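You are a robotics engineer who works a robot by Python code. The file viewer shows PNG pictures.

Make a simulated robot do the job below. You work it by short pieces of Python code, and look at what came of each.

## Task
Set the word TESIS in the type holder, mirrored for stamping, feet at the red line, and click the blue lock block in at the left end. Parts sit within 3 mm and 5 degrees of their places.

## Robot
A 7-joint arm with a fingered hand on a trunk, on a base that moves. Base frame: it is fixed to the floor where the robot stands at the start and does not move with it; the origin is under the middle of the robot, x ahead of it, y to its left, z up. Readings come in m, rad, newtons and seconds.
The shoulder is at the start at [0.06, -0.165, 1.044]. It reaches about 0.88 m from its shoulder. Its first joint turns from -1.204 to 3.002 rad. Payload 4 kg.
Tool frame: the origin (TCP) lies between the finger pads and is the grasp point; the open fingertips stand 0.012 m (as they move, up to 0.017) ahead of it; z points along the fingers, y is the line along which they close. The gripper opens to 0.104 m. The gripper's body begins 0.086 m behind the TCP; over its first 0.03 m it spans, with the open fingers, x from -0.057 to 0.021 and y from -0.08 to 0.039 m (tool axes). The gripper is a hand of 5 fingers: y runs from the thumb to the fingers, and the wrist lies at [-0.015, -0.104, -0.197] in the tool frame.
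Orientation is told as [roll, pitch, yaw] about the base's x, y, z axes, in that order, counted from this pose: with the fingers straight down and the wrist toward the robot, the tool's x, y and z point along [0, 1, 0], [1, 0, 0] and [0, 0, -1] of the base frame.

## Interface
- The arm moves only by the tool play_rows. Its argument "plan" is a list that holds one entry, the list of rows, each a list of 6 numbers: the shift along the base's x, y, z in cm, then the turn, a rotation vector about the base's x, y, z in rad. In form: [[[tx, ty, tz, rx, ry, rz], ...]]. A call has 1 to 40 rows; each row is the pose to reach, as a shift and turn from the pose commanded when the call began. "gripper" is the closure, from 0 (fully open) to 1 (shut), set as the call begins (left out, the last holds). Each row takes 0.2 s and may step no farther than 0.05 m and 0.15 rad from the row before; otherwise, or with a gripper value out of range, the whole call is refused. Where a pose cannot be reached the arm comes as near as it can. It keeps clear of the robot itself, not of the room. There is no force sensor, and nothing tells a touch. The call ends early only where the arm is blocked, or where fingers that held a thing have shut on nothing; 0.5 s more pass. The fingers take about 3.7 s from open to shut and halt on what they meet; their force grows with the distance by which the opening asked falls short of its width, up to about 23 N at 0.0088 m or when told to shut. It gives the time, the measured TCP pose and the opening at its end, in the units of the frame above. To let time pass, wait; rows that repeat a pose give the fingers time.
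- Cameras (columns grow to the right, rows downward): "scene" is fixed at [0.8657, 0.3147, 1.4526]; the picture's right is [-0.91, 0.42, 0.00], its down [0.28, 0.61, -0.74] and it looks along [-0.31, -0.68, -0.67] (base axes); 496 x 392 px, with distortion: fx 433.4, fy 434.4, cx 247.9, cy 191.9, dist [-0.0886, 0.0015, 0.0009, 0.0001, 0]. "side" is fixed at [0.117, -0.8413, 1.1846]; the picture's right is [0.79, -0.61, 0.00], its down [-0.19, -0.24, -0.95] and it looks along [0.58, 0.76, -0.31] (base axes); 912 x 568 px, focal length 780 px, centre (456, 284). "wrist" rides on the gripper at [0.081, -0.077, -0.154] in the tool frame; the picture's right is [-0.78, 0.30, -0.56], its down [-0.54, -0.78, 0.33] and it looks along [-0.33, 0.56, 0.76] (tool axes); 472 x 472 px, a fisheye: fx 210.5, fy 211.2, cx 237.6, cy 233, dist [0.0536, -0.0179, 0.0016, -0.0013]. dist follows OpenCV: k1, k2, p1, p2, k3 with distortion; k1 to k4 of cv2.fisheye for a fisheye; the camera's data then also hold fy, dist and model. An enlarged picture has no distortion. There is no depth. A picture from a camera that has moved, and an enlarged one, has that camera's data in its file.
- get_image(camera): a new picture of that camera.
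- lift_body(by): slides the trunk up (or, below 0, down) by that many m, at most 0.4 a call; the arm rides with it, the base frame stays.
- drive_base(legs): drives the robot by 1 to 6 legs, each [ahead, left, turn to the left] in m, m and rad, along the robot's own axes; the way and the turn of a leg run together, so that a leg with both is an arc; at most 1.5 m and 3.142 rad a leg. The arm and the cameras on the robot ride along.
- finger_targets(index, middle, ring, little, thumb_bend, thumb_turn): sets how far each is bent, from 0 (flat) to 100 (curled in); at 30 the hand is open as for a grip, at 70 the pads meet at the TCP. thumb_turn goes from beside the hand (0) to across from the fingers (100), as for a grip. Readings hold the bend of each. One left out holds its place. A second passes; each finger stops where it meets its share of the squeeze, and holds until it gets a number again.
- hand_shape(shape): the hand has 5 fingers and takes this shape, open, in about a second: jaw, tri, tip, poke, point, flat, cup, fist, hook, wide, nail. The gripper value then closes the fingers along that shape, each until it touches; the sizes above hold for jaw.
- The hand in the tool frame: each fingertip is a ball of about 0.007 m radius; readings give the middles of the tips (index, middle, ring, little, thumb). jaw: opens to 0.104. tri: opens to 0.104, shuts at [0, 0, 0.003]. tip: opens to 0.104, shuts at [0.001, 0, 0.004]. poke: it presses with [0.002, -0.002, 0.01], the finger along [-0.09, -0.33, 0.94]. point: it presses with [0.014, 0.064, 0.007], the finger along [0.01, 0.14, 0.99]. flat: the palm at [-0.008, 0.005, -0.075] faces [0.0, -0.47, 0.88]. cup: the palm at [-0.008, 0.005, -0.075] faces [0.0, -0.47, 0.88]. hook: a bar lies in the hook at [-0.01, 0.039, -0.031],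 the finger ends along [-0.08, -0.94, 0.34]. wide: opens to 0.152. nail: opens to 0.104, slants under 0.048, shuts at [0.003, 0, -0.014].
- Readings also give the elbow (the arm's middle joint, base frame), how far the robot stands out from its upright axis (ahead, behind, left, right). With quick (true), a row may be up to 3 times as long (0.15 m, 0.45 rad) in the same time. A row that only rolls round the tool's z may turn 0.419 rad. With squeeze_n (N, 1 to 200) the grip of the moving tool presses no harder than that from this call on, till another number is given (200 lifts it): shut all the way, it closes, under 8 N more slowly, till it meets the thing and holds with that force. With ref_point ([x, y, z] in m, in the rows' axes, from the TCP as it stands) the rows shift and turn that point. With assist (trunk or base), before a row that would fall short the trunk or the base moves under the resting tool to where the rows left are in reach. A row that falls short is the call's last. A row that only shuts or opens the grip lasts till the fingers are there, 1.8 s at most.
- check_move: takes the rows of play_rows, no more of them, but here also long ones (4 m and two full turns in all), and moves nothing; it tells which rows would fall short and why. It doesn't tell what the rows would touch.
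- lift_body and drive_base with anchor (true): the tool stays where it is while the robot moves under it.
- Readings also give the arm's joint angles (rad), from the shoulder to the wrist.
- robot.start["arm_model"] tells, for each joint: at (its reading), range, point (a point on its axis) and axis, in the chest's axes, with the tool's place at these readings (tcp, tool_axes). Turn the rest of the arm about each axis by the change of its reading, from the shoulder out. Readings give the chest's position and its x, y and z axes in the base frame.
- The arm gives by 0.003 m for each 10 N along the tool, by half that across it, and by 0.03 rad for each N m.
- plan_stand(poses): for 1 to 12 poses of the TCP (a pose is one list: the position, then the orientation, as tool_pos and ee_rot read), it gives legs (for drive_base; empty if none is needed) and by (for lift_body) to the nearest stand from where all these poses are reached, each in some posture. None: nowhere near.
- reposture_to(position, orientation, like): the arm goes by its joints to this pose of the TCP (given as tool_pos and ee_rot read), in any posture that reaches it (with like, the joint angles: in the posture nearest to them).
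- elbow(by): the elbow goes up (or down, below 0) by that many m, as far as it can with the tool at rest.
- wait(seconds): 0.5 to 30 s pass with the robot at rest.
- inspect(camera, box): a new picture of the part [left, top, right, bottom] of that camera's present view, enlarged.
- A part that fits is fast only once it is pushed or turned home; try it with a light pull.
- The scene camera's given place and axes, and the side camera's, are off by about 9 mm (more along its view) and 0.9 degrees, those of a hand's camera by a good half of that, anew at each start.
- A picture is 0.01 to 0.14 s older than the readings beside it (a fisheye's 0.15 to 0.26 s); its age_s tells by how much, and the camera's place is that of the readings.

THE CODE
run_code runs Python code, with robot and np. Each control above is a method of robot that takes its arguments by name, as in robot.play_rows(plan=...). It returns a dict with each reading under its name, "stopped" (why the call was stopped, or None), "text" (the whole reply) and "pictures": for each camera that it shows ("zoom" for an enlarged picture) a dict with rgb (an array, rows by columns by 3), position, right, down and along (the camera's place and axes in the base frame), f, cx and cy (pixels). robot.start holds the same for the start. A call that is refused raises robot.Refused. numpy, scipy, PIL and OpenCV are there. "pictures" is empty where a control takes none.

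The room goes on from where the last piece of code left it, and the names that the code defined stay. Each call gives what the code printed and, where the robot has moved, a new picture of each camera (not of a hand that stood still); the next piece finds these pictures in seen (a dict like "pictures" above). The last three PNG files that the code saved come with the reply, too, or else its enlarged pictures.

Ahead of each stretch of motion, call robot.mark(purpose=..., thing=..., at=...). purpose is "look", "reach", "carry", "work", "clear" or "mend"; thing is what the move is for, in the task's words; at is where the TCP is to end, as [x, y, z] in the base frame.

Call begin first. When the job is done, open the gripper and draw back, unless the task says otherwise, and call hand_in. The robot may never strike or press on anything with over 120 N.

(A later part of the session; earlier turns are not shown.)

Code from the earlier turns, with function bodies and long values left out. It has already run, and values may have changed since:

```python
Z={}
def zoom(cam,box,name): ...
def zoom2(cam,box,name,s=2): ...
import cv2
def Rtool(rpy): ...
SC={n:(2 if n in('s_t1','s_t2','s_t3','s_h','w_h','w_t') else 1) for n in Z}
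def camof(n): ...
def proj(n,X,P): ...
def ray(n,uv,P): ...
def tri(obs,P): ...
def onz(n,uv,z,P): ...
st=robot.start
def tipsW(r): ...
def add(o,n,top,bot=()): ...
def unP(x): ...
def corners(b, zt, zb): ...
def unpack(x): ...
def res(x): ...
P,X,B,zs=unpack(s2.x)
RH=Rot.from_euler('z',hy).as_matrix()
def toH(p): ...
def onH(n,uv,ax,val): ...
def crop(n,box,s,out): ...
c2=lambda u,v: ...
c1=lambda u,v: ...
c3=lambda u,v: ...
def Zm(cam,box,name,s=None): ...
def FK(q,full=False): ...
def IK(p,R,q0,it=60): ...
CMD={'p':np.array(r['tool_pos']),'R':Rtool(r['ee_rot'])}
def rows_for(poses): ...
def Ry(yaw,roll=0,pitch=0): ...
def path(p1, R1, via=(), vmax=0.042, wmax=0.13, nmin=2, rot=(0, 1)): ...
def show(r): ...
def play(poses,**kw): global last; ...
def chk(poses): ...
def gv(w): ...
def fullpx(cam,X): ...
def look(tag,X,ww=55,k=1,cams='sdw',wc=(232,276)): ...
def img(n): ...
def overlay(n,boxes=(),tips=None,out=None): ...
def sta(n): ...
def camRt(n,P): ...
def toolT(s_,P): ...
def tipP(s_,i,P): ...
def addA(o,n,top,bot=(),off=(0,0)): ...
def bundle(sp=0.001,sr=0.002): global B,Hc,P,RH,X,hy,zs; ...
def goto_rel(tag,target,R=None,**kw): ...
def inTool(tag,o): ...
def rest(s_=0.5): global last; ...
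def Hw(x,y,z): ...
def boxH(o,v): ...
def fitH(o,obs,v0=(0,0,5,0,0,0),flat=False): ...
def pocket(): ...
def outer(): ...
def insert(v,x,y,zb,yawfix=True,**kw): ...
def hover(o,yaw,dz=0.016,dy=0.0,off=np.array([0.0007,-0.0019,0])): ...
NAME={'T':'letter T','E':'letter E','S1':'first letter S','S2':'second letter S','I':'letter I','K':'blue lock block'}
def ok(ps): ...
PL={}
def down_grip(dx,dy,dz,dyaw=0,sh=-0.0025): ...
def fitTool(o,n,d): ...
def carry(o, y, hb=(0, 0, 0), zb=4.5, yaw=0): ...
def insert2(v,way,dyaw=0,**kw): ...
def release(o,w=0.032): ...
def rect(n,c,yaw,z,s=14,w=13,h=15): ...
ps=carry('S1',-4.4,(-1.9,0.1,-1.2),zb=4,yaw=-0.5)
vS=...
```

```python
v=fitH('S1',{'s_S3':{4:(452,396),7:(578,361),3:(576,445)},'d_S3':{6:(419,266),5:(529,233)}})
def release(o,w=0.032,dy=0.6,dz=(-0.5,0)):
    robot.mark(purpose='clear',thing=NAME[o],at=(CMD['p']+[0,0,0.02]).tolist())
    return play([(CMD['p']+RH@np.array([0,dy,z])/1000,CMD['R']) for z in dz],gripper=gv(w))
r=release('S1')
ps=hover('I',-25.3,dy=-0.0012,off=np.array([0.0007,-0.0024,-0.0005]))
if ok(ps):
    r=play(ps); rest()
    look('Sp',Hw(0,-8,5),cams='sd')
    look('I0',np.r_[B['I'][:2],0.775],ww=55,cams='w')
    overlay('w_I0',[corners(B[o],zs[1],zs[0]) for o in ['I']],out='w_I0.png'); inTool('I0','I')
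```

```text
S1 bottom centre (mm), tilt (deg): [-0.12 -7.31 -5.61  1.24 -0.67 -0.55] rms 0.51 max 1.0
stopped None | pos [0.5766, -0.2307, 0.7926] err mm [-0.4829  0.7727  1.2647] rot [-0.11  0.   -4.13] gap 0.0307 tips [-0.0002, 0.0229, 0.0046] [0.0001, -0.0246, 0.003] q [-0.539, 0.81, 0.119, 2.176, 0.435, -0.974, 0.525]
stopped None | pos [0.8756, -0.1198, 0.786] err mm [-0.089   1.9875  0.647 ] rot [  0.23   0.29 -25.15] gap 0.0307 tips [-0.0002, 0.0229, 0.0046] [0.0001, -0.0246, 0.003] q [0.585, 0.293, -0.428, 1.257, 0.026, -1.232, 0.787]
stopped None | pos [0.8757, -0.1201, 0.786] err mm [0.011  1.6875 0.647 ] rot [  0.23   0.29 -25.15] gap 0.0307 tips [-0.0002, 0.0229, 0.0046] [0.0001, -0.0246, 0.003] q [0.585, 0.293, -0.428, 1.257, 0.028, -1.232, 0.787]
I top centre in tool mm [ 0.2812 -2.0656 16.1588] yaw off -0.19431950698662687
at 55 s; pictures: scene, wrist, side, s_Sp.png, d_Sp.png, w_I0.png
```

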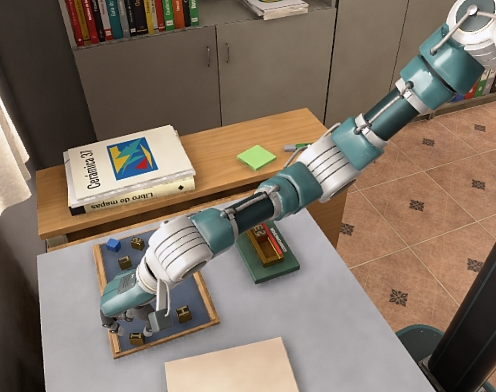

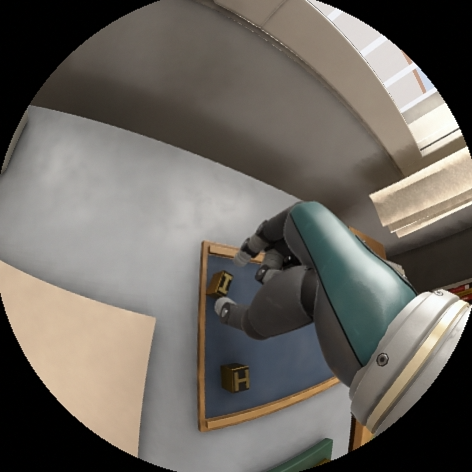

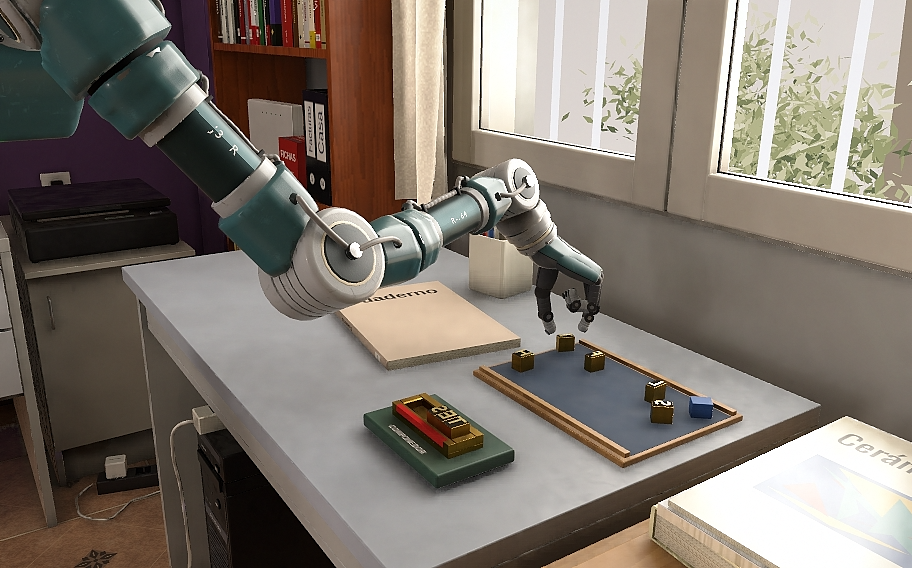

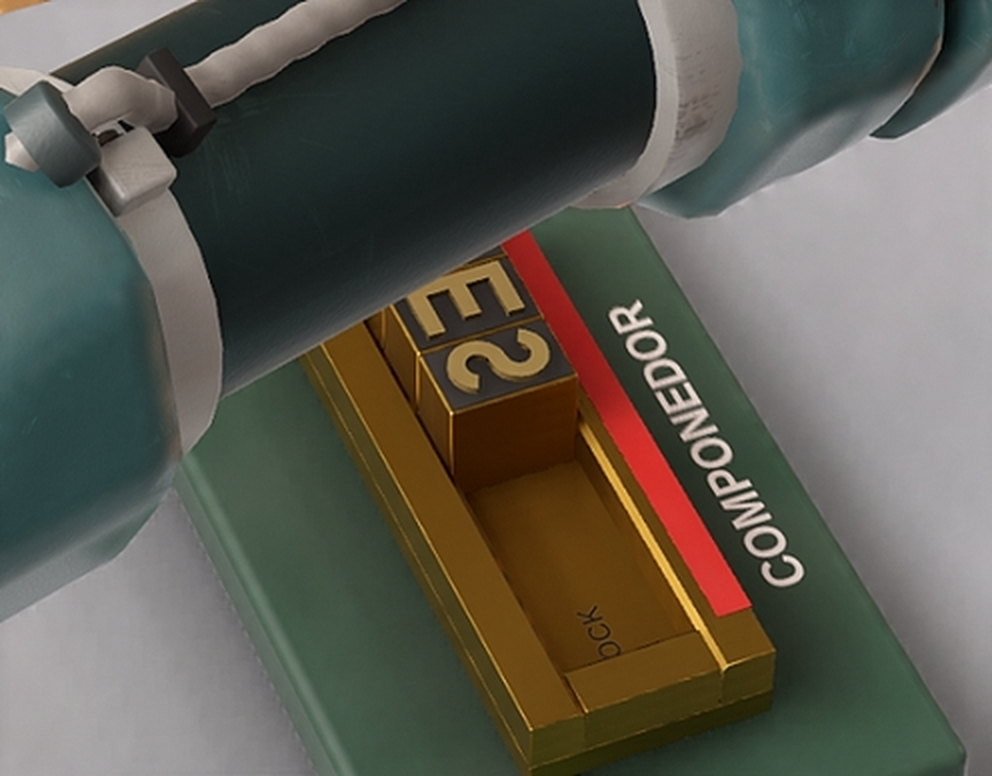

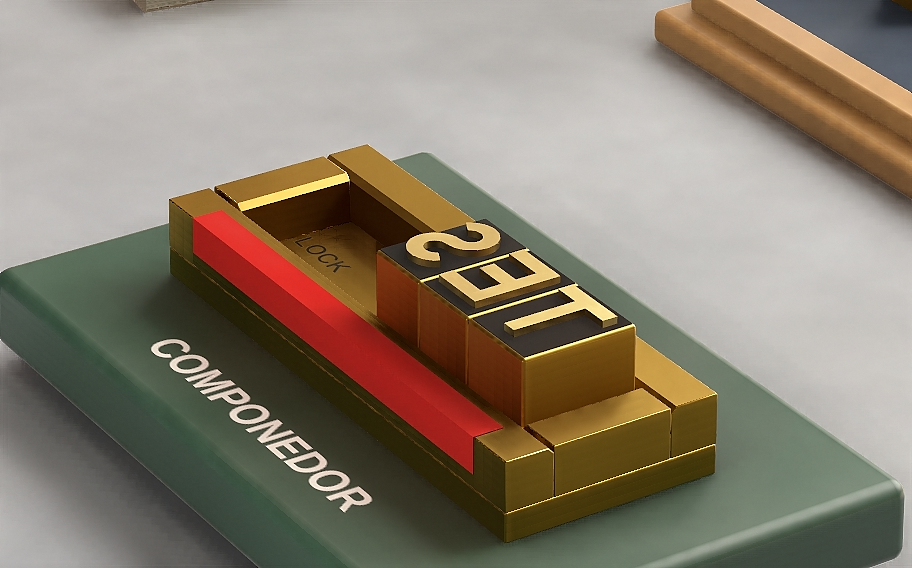

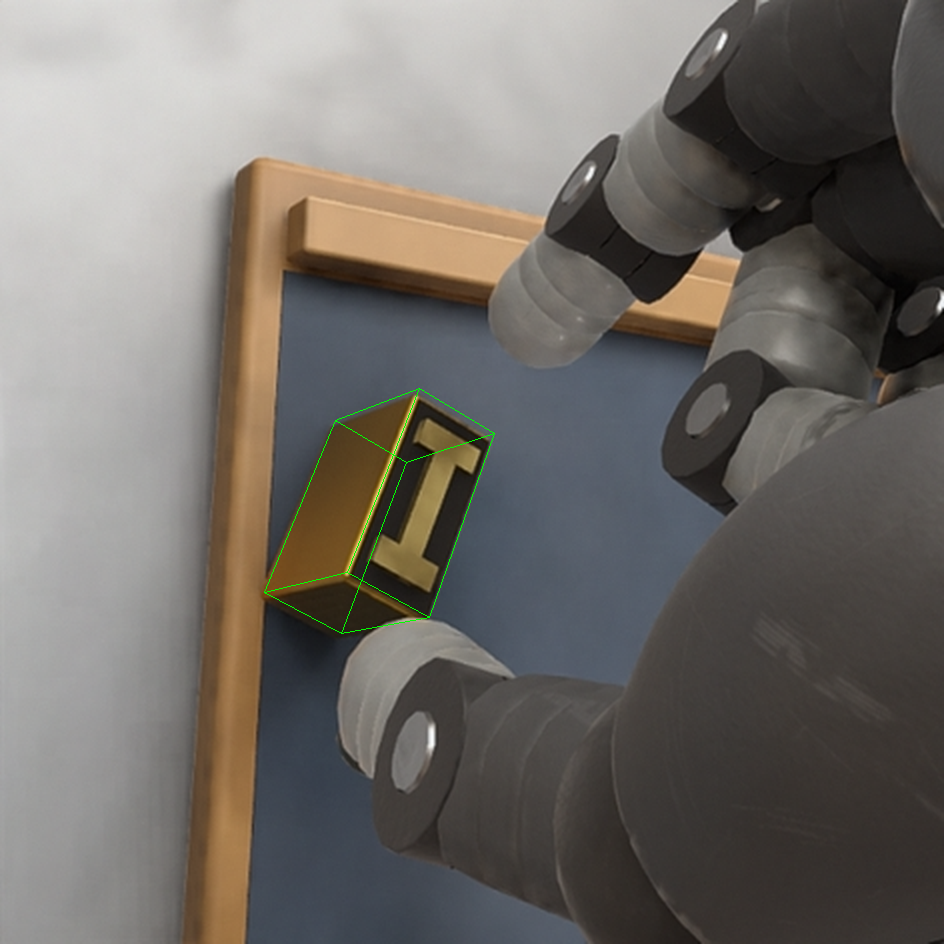

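```python
PL['S1']=fitH('S1',{'s_Sp':{4:(452,413),7:(577,376),5:(420,355)},'d_Sp':{7:(377,251),6:(419,282)}},flat=True)
r=down_grip(0.1,-1.3,16.8,dyaw=-0.1,sh=-0.0003)
look('I1',np.r_[B['I'][:2],0.77],ww=45,cams='dw'); inTool('I1','I')
```

```text
S1 bottom centre (mm), tilt (deg): [-0.2  -7.58 -9.31 -0.   -0.   -0.26] rms 0.68 max 1.2
stopped None | pos [0.8741, -0.1204, 0.7691] err mm [-0.4565  0.7415  0.547 ] rot [  0.23   0.29 -25.15] gap 0.0307 tips [-0.0002, 0.0229, 0.0046] [0.0001, -0.0246, 0.003] q [0.572, 0.286, -0.431, 1.227, 0.016, -1.192, 0.796]
stopped None | pos [0.873, -0.1179, 0.7709] err mm [-1.2855  3.1128  2.347 ] rot [  0.23   0.29 -25.15] gap 0.019 tips [0.0011, 0.0166, 0.0045] [0.0002, -0.0176, 0.0032] q [0.572, 0.284, -0.433, 1.227, 0.012, -1.194, 0.799]
I top centre in tool mm [-0.5021  1.2379  1.0388] yaw off -0.19431950698662687
at 58 s; pictures: scene, wrist, side, d_I1.png, w_I1.png
```

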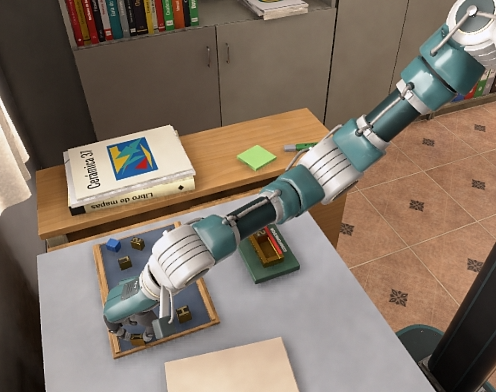

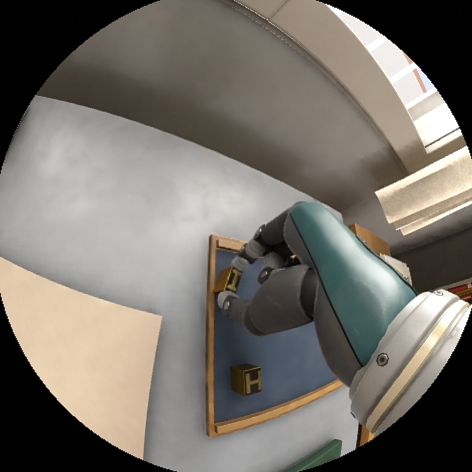

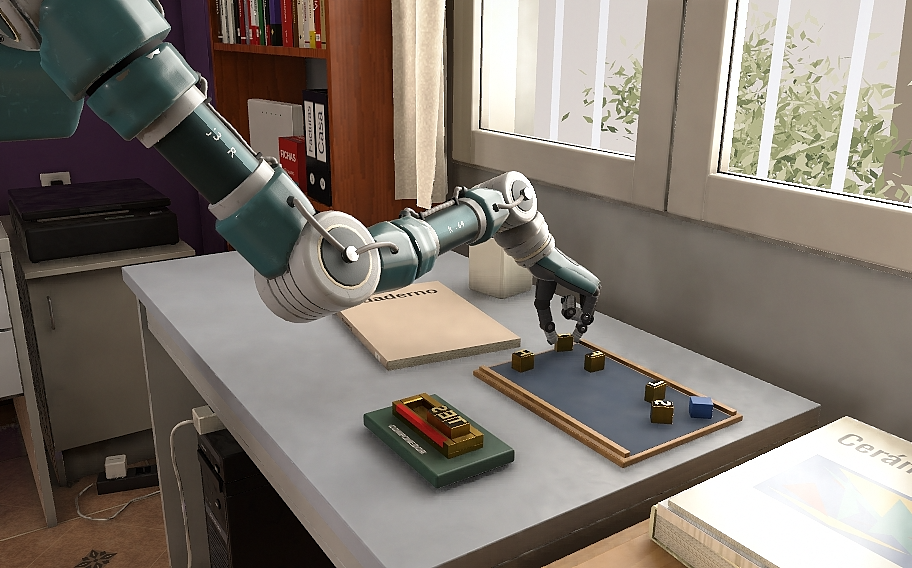

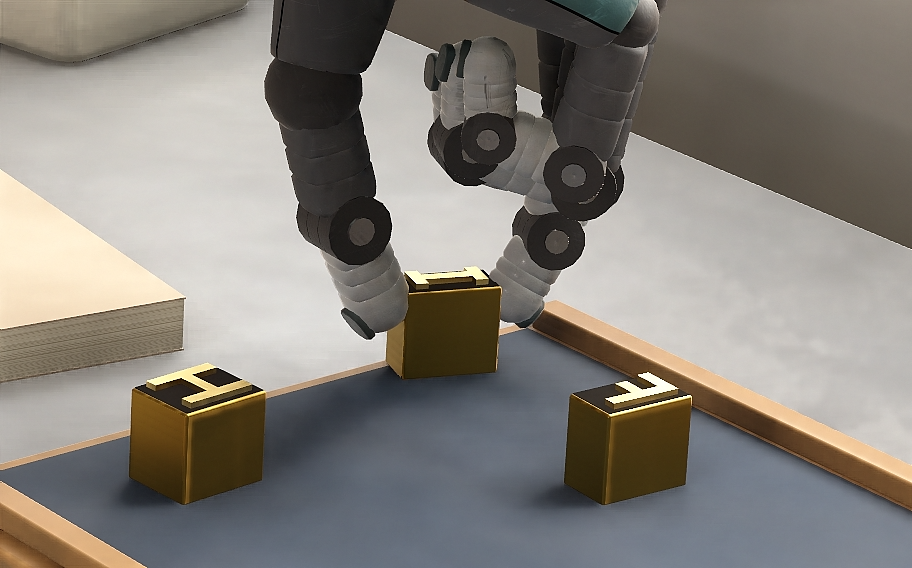

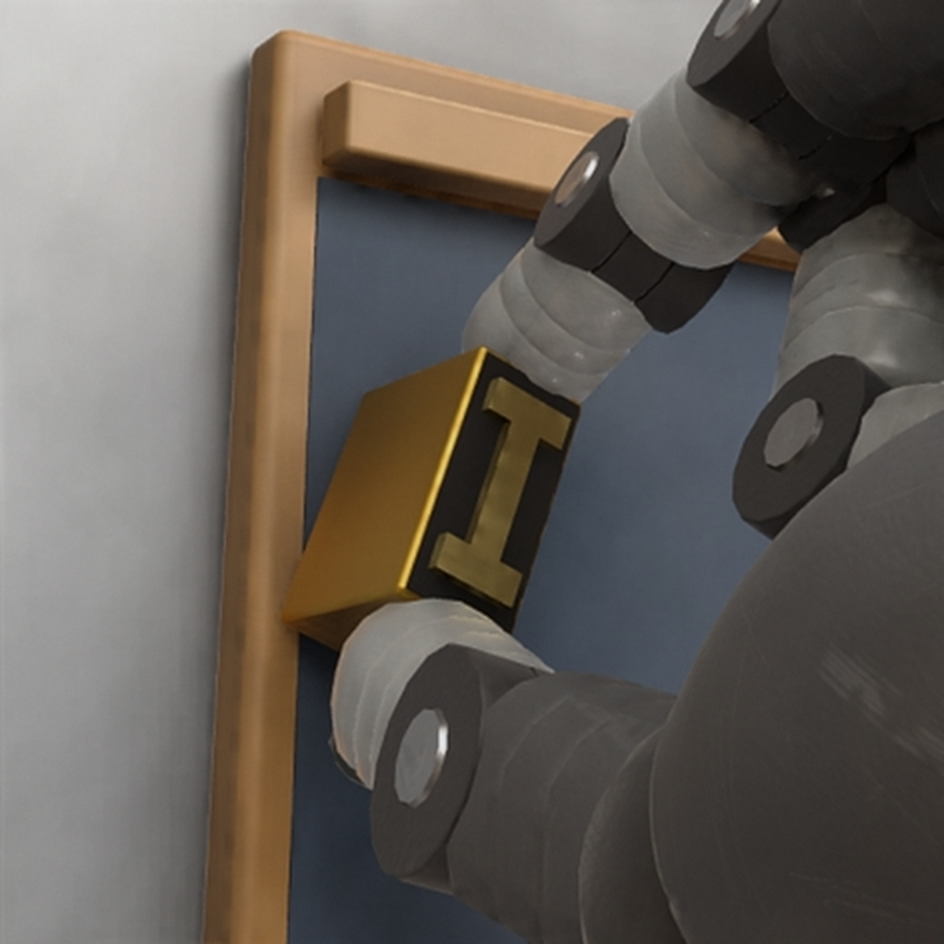

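```python
h=fitTool('I','w_I1',{4:(482,347),5:(580,406),7:(402,588),0:(365,394),3:(281,621)})
OFFH=np.zeros(3)
ps=carry('I',8.7,(-2.2,3.3,-0.2),zb=4,yaw=-0.3)
if ok(ps):
    r=play(ps); rest(); look('I2',Hw(0,5,10),ww=45)
```

```text
I w_I1 top centre in hand [-0.82 -0.34 -1.91  0.12  0.78  0.95] rms 0.67
stopped None | pos [0.5745, -0.2116, 0.8028] err mm [-2.6002  2.2461  1.3657] rot [-0.06 -0.17 -3.78] gap 0.019 tips [0.0011, 0.0166, 0.0045] [0.0013, -0.0181, 0.0025] q [-0.525, 0.824, 0.082, 2.229, 0.396, -1.014, 0.586]
stopped None | pos [0.5746, -0.2117, 0.8029] err mm [-2.5002  2.1461  1.4657] rot [-0.06 -0.17 -3.78] gap 0.019 tips [0.0011, 0.0166, 0.0045] [0.0013, -0.0181, 0.0025] q [-0.524, 0.824, 0.082, 2.229, 0.396, -1.014, 0.586]
at 62 s; pictures: scene, wrist, side, s_I2.png, d_I2.png, w_I2.png
```

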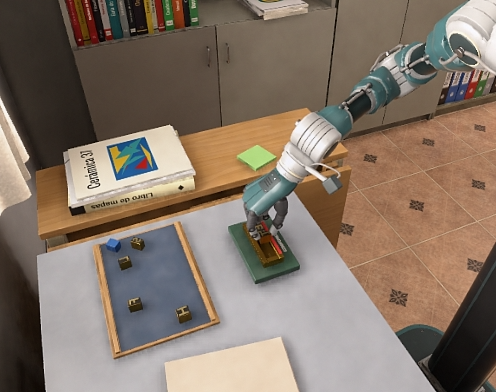

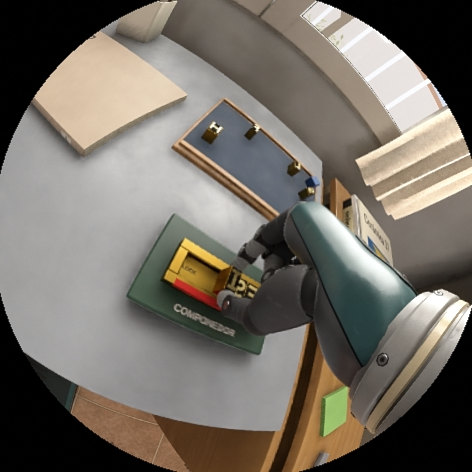

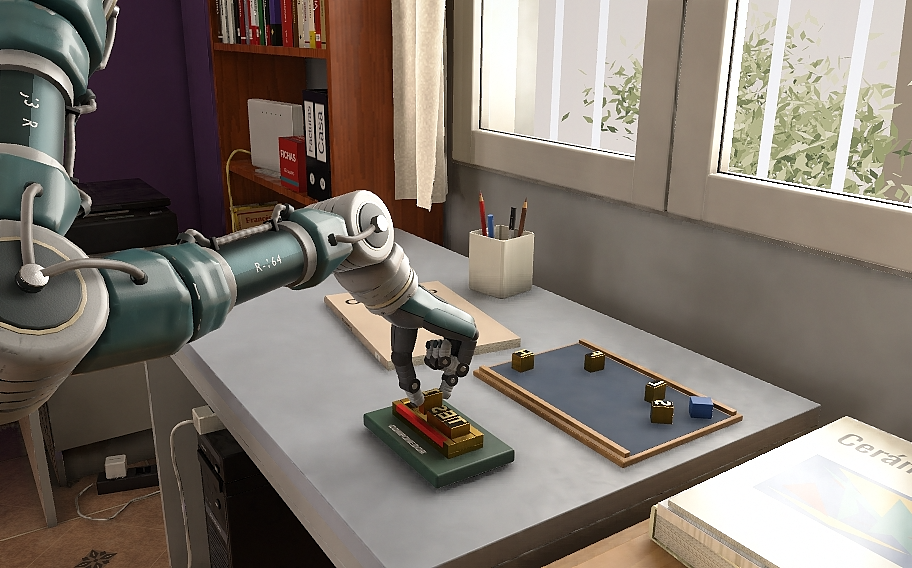

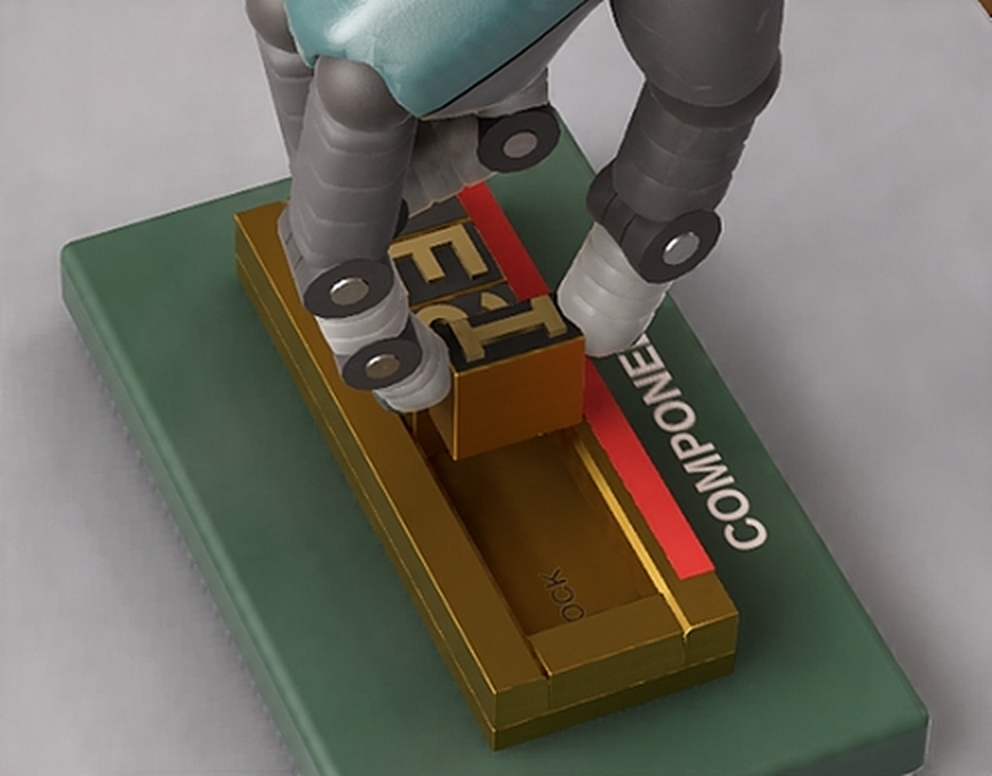

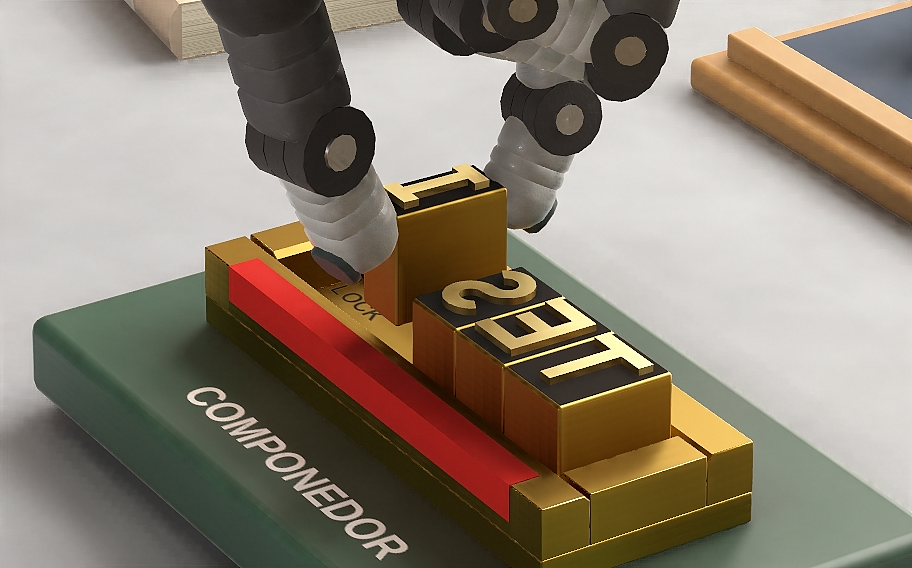

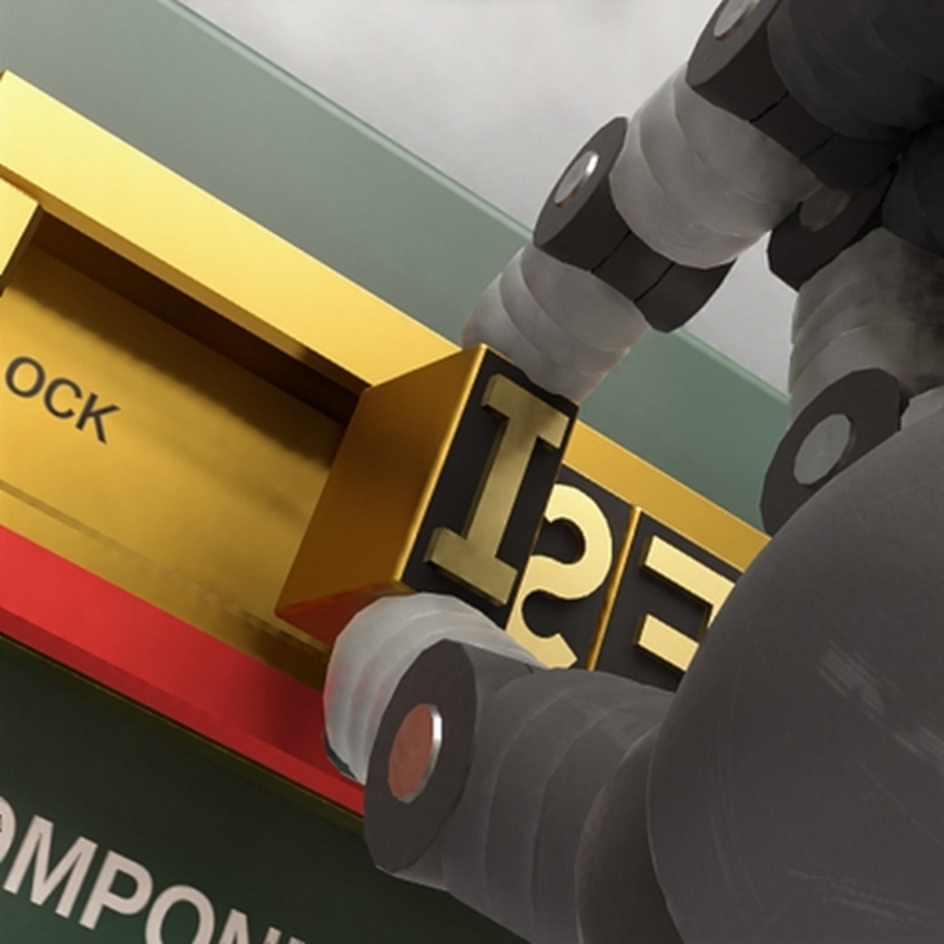

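```python
vI=fitH('I',{'s_I2':{4:(456,372),7:(585,336),0:(457,460),3:(583,421)},'d_I2':{6:(398,217),5:(507,188),2:(397,326),3:(365,301)}})
print(vI[:3]+[0,0,21.35]-toH(CMD['p']))
if abs(vI[0])<2.5 and np.abs(vI[3:]).max()<1.8:
    r=insert2(vI,[(0.2,8.4,2.8),(0.2,8,0.5),(0.15,7.6,-2),(0.1,6.8,-4.8),(0.1,5.6,-6.8),(0.1,4.8,-7.8)],dyaw=-0.6*vI[5]); rest()
    look('I3',Hw(0,5,5),ww=45)
```

```text
I bottom centre (mm), tilt (deg): [-1.51  8.7   5.76  0.54 -0.08 -0.07] rms 1.05 max 2.2
[-3.8075  3.3042  1.5593]
stopped None | pos [0.5769, -0.2149, 0.7897] err mm [-1.5557  2.9448  1.825 ] rot [-0.06 -0.11 -3.78] gap 0.0187 tips [0.0011, 0.0166, 0.0045] [0.0013, -0.0181, 0.0025] q [-0.517, 0.812, 0.061, 2.185, 0.386, -0.977, 0.572]
stopped None | pos [0.5769, -0.215, 0.7897] err mm [-1.5557  2.8448  1.825 ] rot [-0.06 -0.11 -3.78] gap 0.0187 tips [0.0011, 0.0166, 0.0045] [0.0013, -0.0181, 0.0025] q [-0.517, 0.812, 0.063, 2.185, 0.386, -0.977, 0.572]
at 64 s; pictures: scene, wrist, side, s_I3.png, d_I3.png, w_I3.png
```

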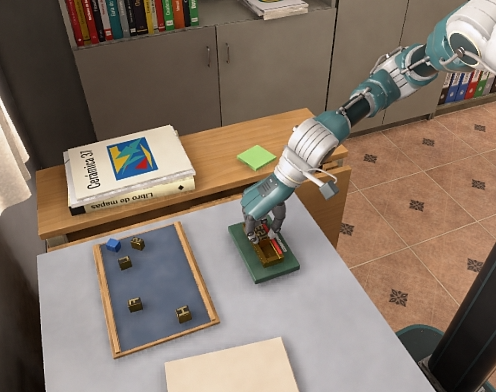

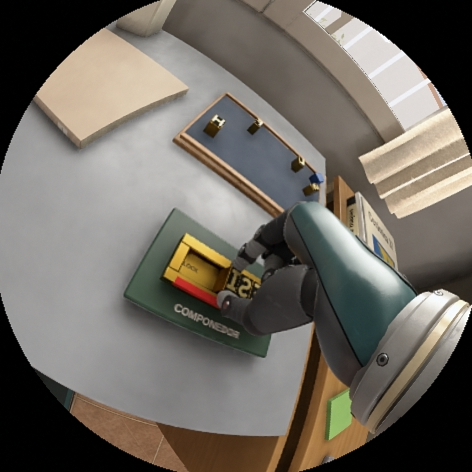

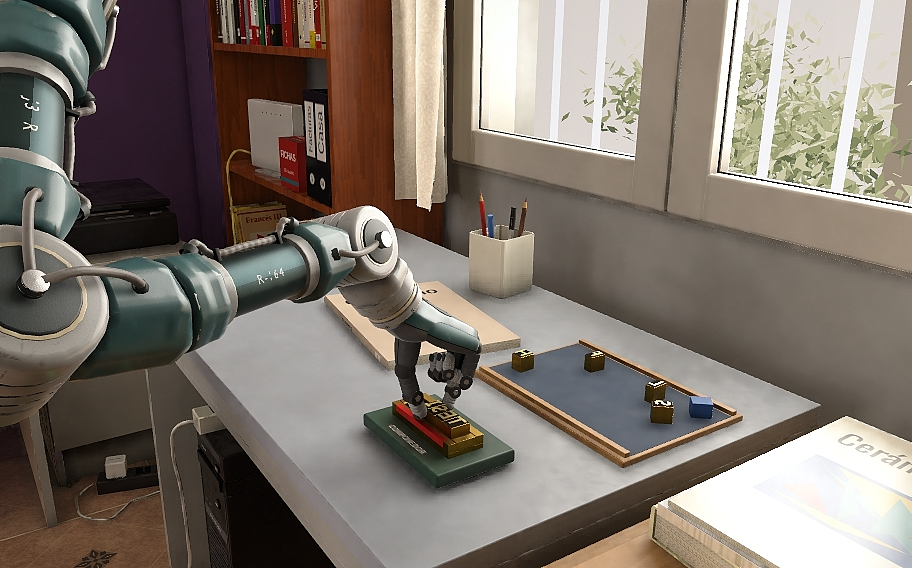

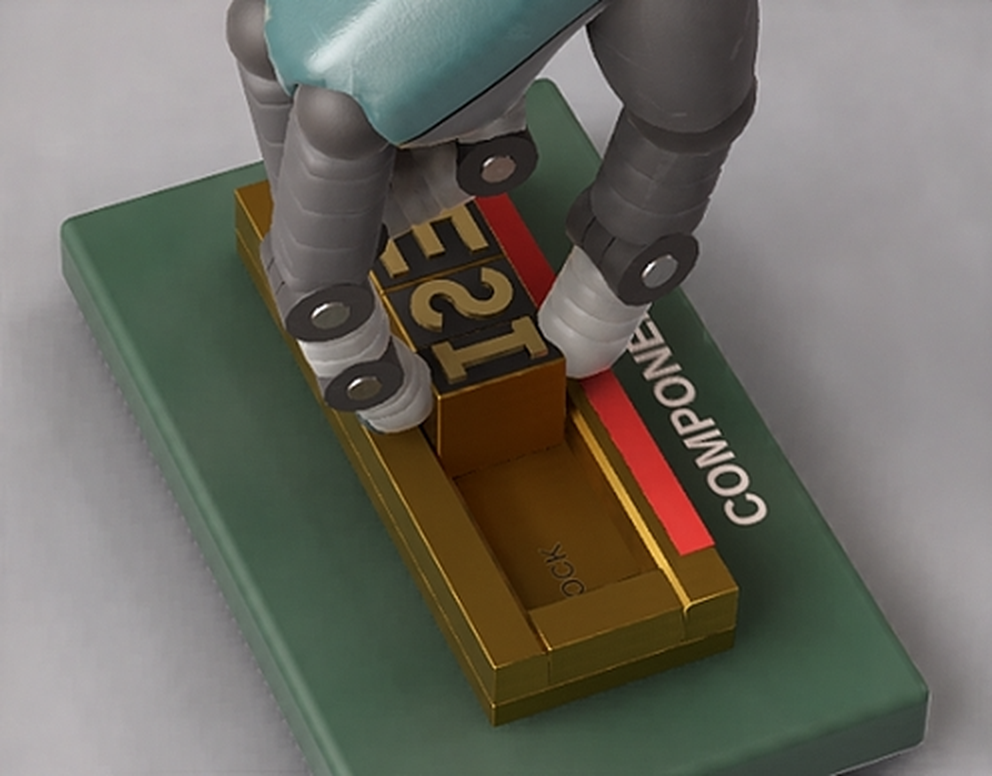

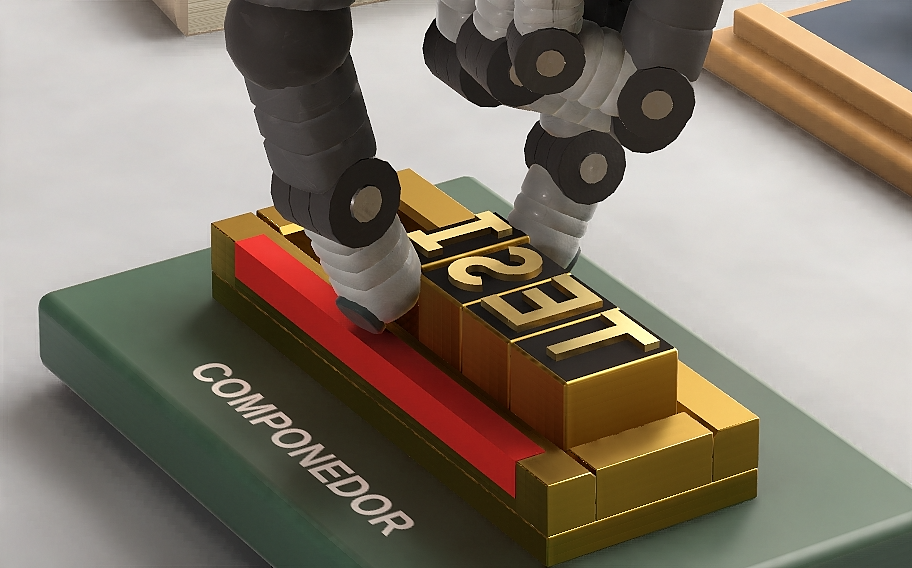

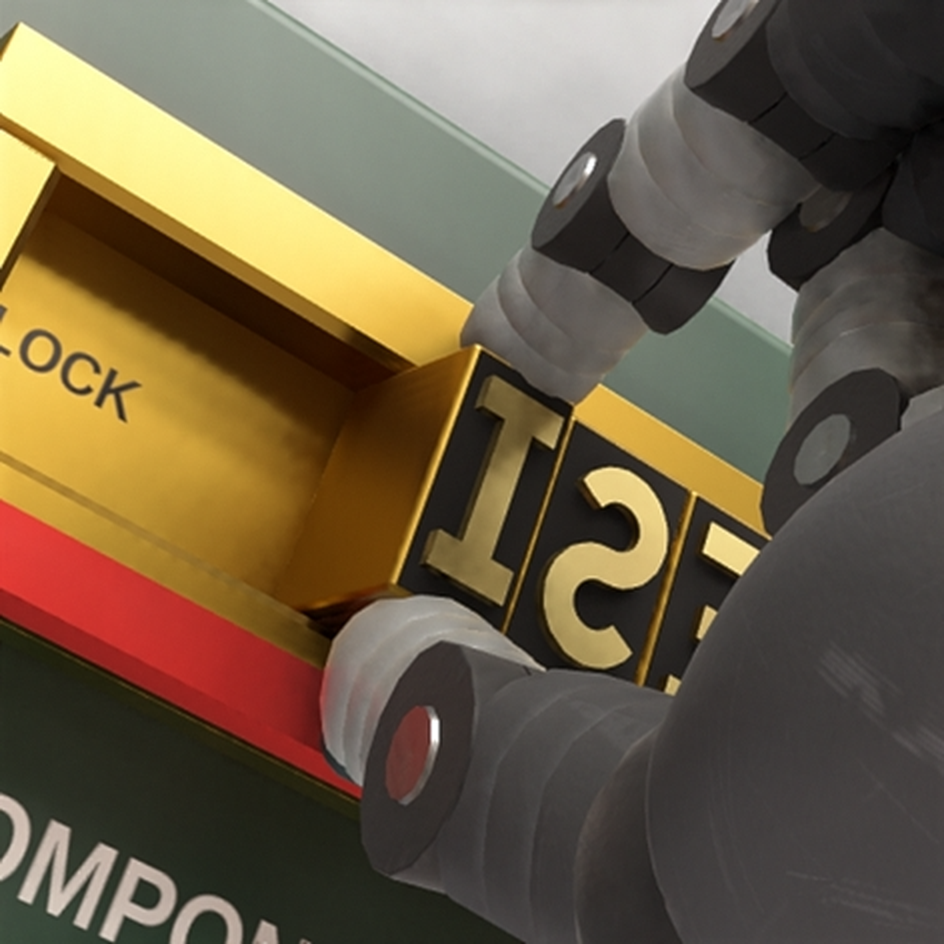

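```python
Z['d_full']=dict(st['pictures']['side']); SC['d_full']=1
Z['s_full']=dict(st['pictures']['scene']); SC['s_full']=1
def und(uv): return cv2.undistortPoints(np.array([[uv]],float),np.array([[433.4,0,247.9],[0,434.4,191.9],[0,0,1]]),np.array([-0.0886,0.0015,0.0009,0.0001,0])).ravel()*433.4+[247.9,191.9]
bk=[tri([('d_full',(657,504)),('s_full',und((195,171)))],P),tri([('d_full',(845,416)),('s_full',und((69,204)))],P)]; print(bk)
r=release('I',dz=(0.3,1.2))
ps=hover('S2',-44.9,dy=-0.0012,off=np.array([0.0005,-0.0022,-0.0005]))
if bk[0][0][1]<-0.46 and ok(ps):
    r=play(ps); rest()
    look('Ip',Hw(0,5,5),cams='sd')
    look('U0',np.r_[B['S2'][:2],0.775],ww=55,cams='w')
    overlay('w_U0',[corners(B[o],zs[1],zs[0]) for o in ['S2']]+[corners(B['K'],zs[2],zs[0])],out='w_U0.png'); inTool('U0','S2')
```

```text
[(array([ 0.6262, -0.4813,  0.7868]), [0.9, 0.9]), (array([ 0.9272, -0.495 ,  0.7874]), [2.75, 2.75])]
stopped None | pos [0.5774, -0.2154, 0.7899] err mm [-1.0939  1.846   0.825 ] rot [-0.06 -0.17 -3.78] gap 0.0318 tips [0.0007, 0.024, 0.0041] [-0.0001, -0.0236, 0.0025] q [-0.517, 0.812, 0.063, 2.187, 0.386, -0.979, 0.572]
stopped None | pos [0.8134, -0.3391, 0.7853] err mm [-1.5327  2.2233 -0.053 ] rot [  0.11   0.34 -44.92] gap 0.0321 tips [0.0007, 0.024, 0.0041] [-0.0001, -0.0236, 0.0025] q [0.435, 0.581, -0.202, 1.295, 0.138, -1.22, 0.862]
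stopped None | pos [0.8132, -0.3383, 0.7849] err mm [-1.7327  3.0233 -0.453 ] rot [  0.11   0.23 -44.92] gap 0.0321 tips [0.0007, 0.024, 0.0041] [-0.0001, -0.0236, 0.0025] q [0.435, 0.581, -0.202, 1.292, 0.136, -1.216, 0.862]
S2 top centre in tool mm [ 0.2569  0.3144 15.0464] yaw off 0.04066919699179853
at 69 s; pictures: scene, wrist, side, s_Ip.png, d_Ip.png, w_U0.png
```

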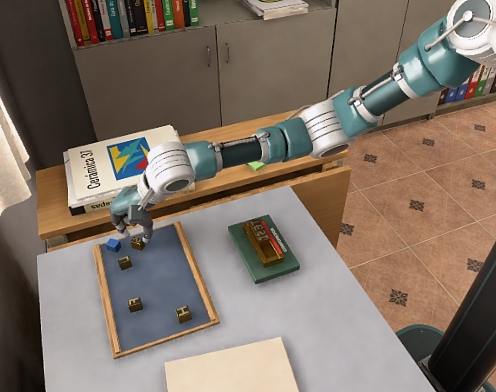

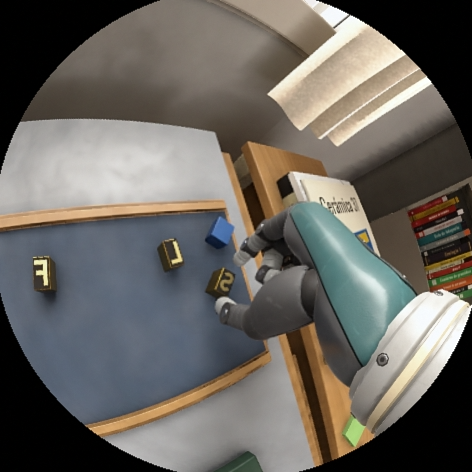

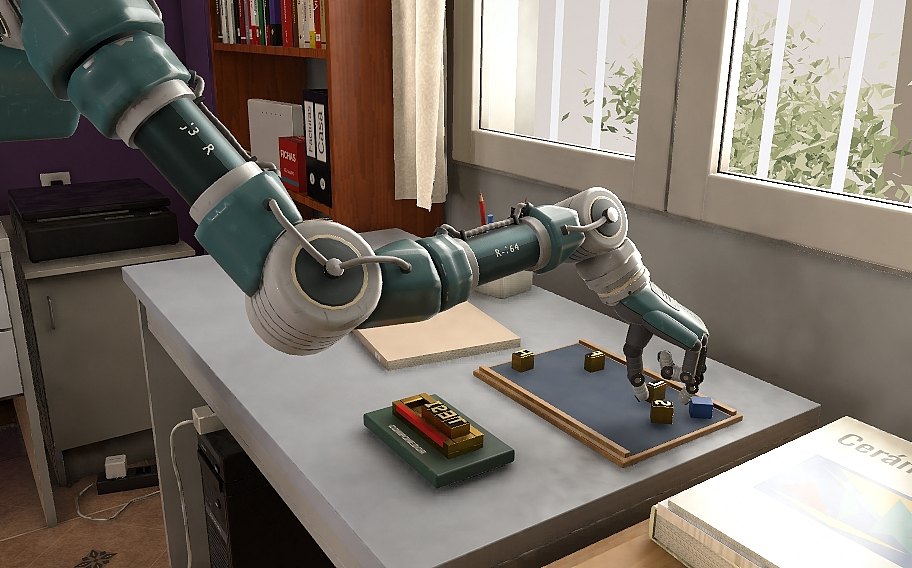

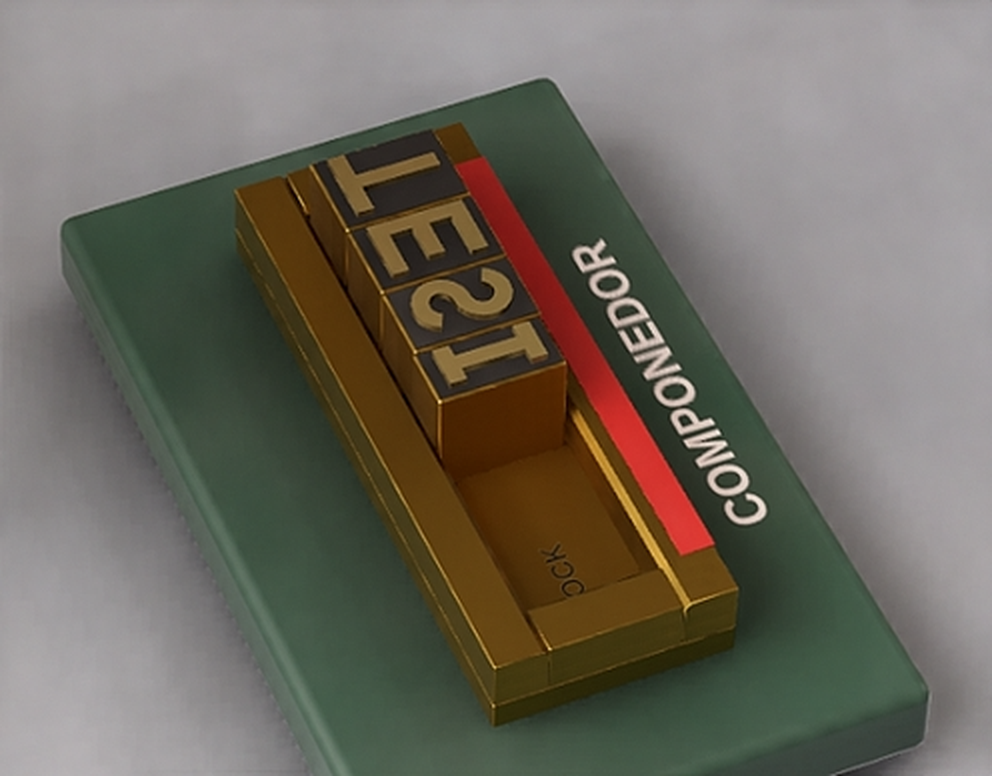

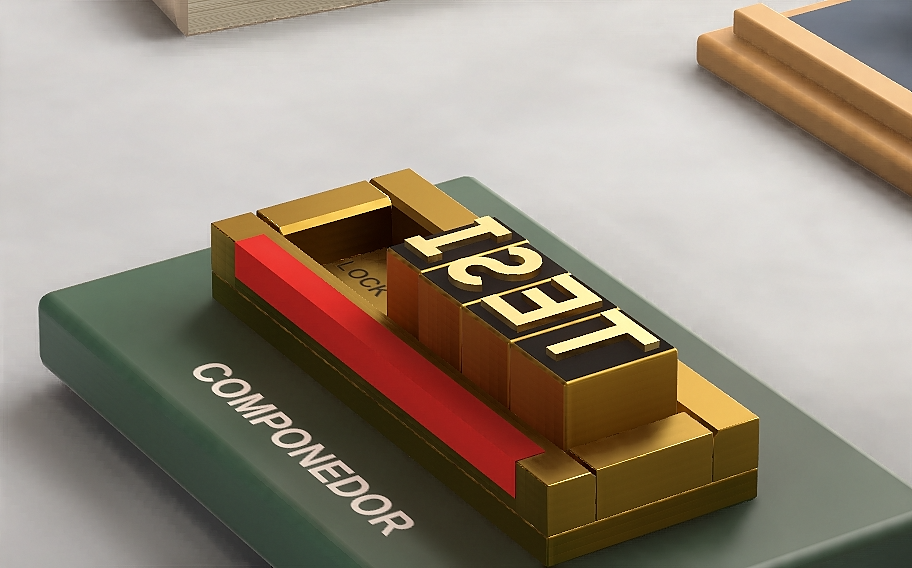

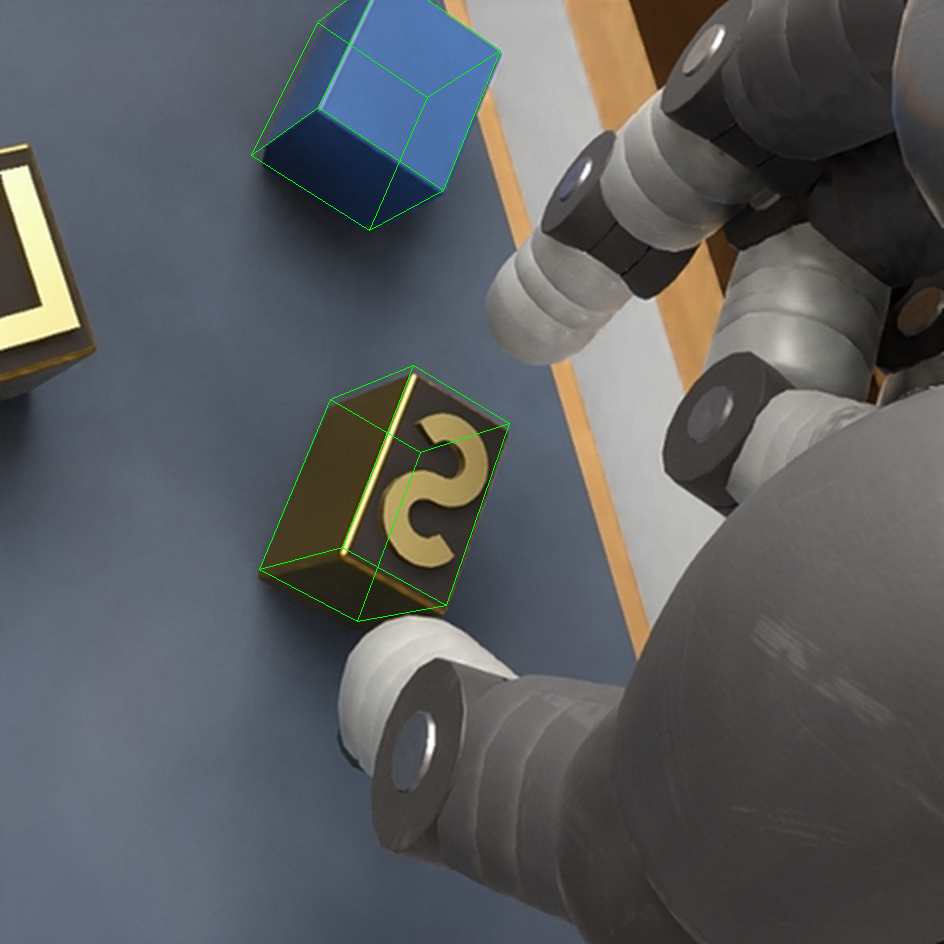

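```python
PL['I']=fitH('I',{'s_Ip':{4:(440,401),7:(566,363),5:(414,352)},'d_Ip':{7:(387,249),6:(420,273)}},flat=True)
PL['T']=fitH('T',{'s_Ip':{4:(347,232),5:(311,166),6:(433,129)},'d_Ip':{7:(511,343),6:(566,383),5:(677,348)}},flat=True)
r=down_grip(-0.2,0.3,16.1,sh=-0.0003)
look('U1',np.r_[B['S2'][:2],0.77],ww=45,cams='dw'); inTool('U1','S2')
```

```text
I bottom centre (mm), tilt (deg): [ 0.24  5.68 -9.29 -0.   -0.   -0.56] rms 0.7 max 1.4
T bottom centre (mm), tilt (deg): [ -0.07 -39.78  -9.27  -0.     0.     0.24] rms 0.64 max 1.3
stopped None | pos [0.8149, -0.3398, 0.7703] err mm [-0.104   1.8768  1.047 ] rot [  0.11   0.23 -44.92] gap 0.0321 tips [0.0007, 0.024, 0.0041] [-0.0001, -0.0236, 0.0025] q [0.435, 0.567, -0.208, 1.248, 0.124, -1.175, 0.866]
stopped None | pos [0.8142, -0.3394, 0.7677] err mm [-0.5915  2.065  -1.553 ] rot [  0.11   0.23 -44.92] gap 0.0193 tips [0.0012, 0.0156, 0.0036] [-0.0003, -0.0183, 0.0028] q [0.431, 0.567, -0.208, 1.25, 0.122, -1.175, 0.867]
S2 top centre in tool mm [ 0.3641 -1.2392 -2.1473] yaw off 0.04066919699179853
at 73 s; pictures: scene, wrist, side, d_U1.png, w_U1.png
```

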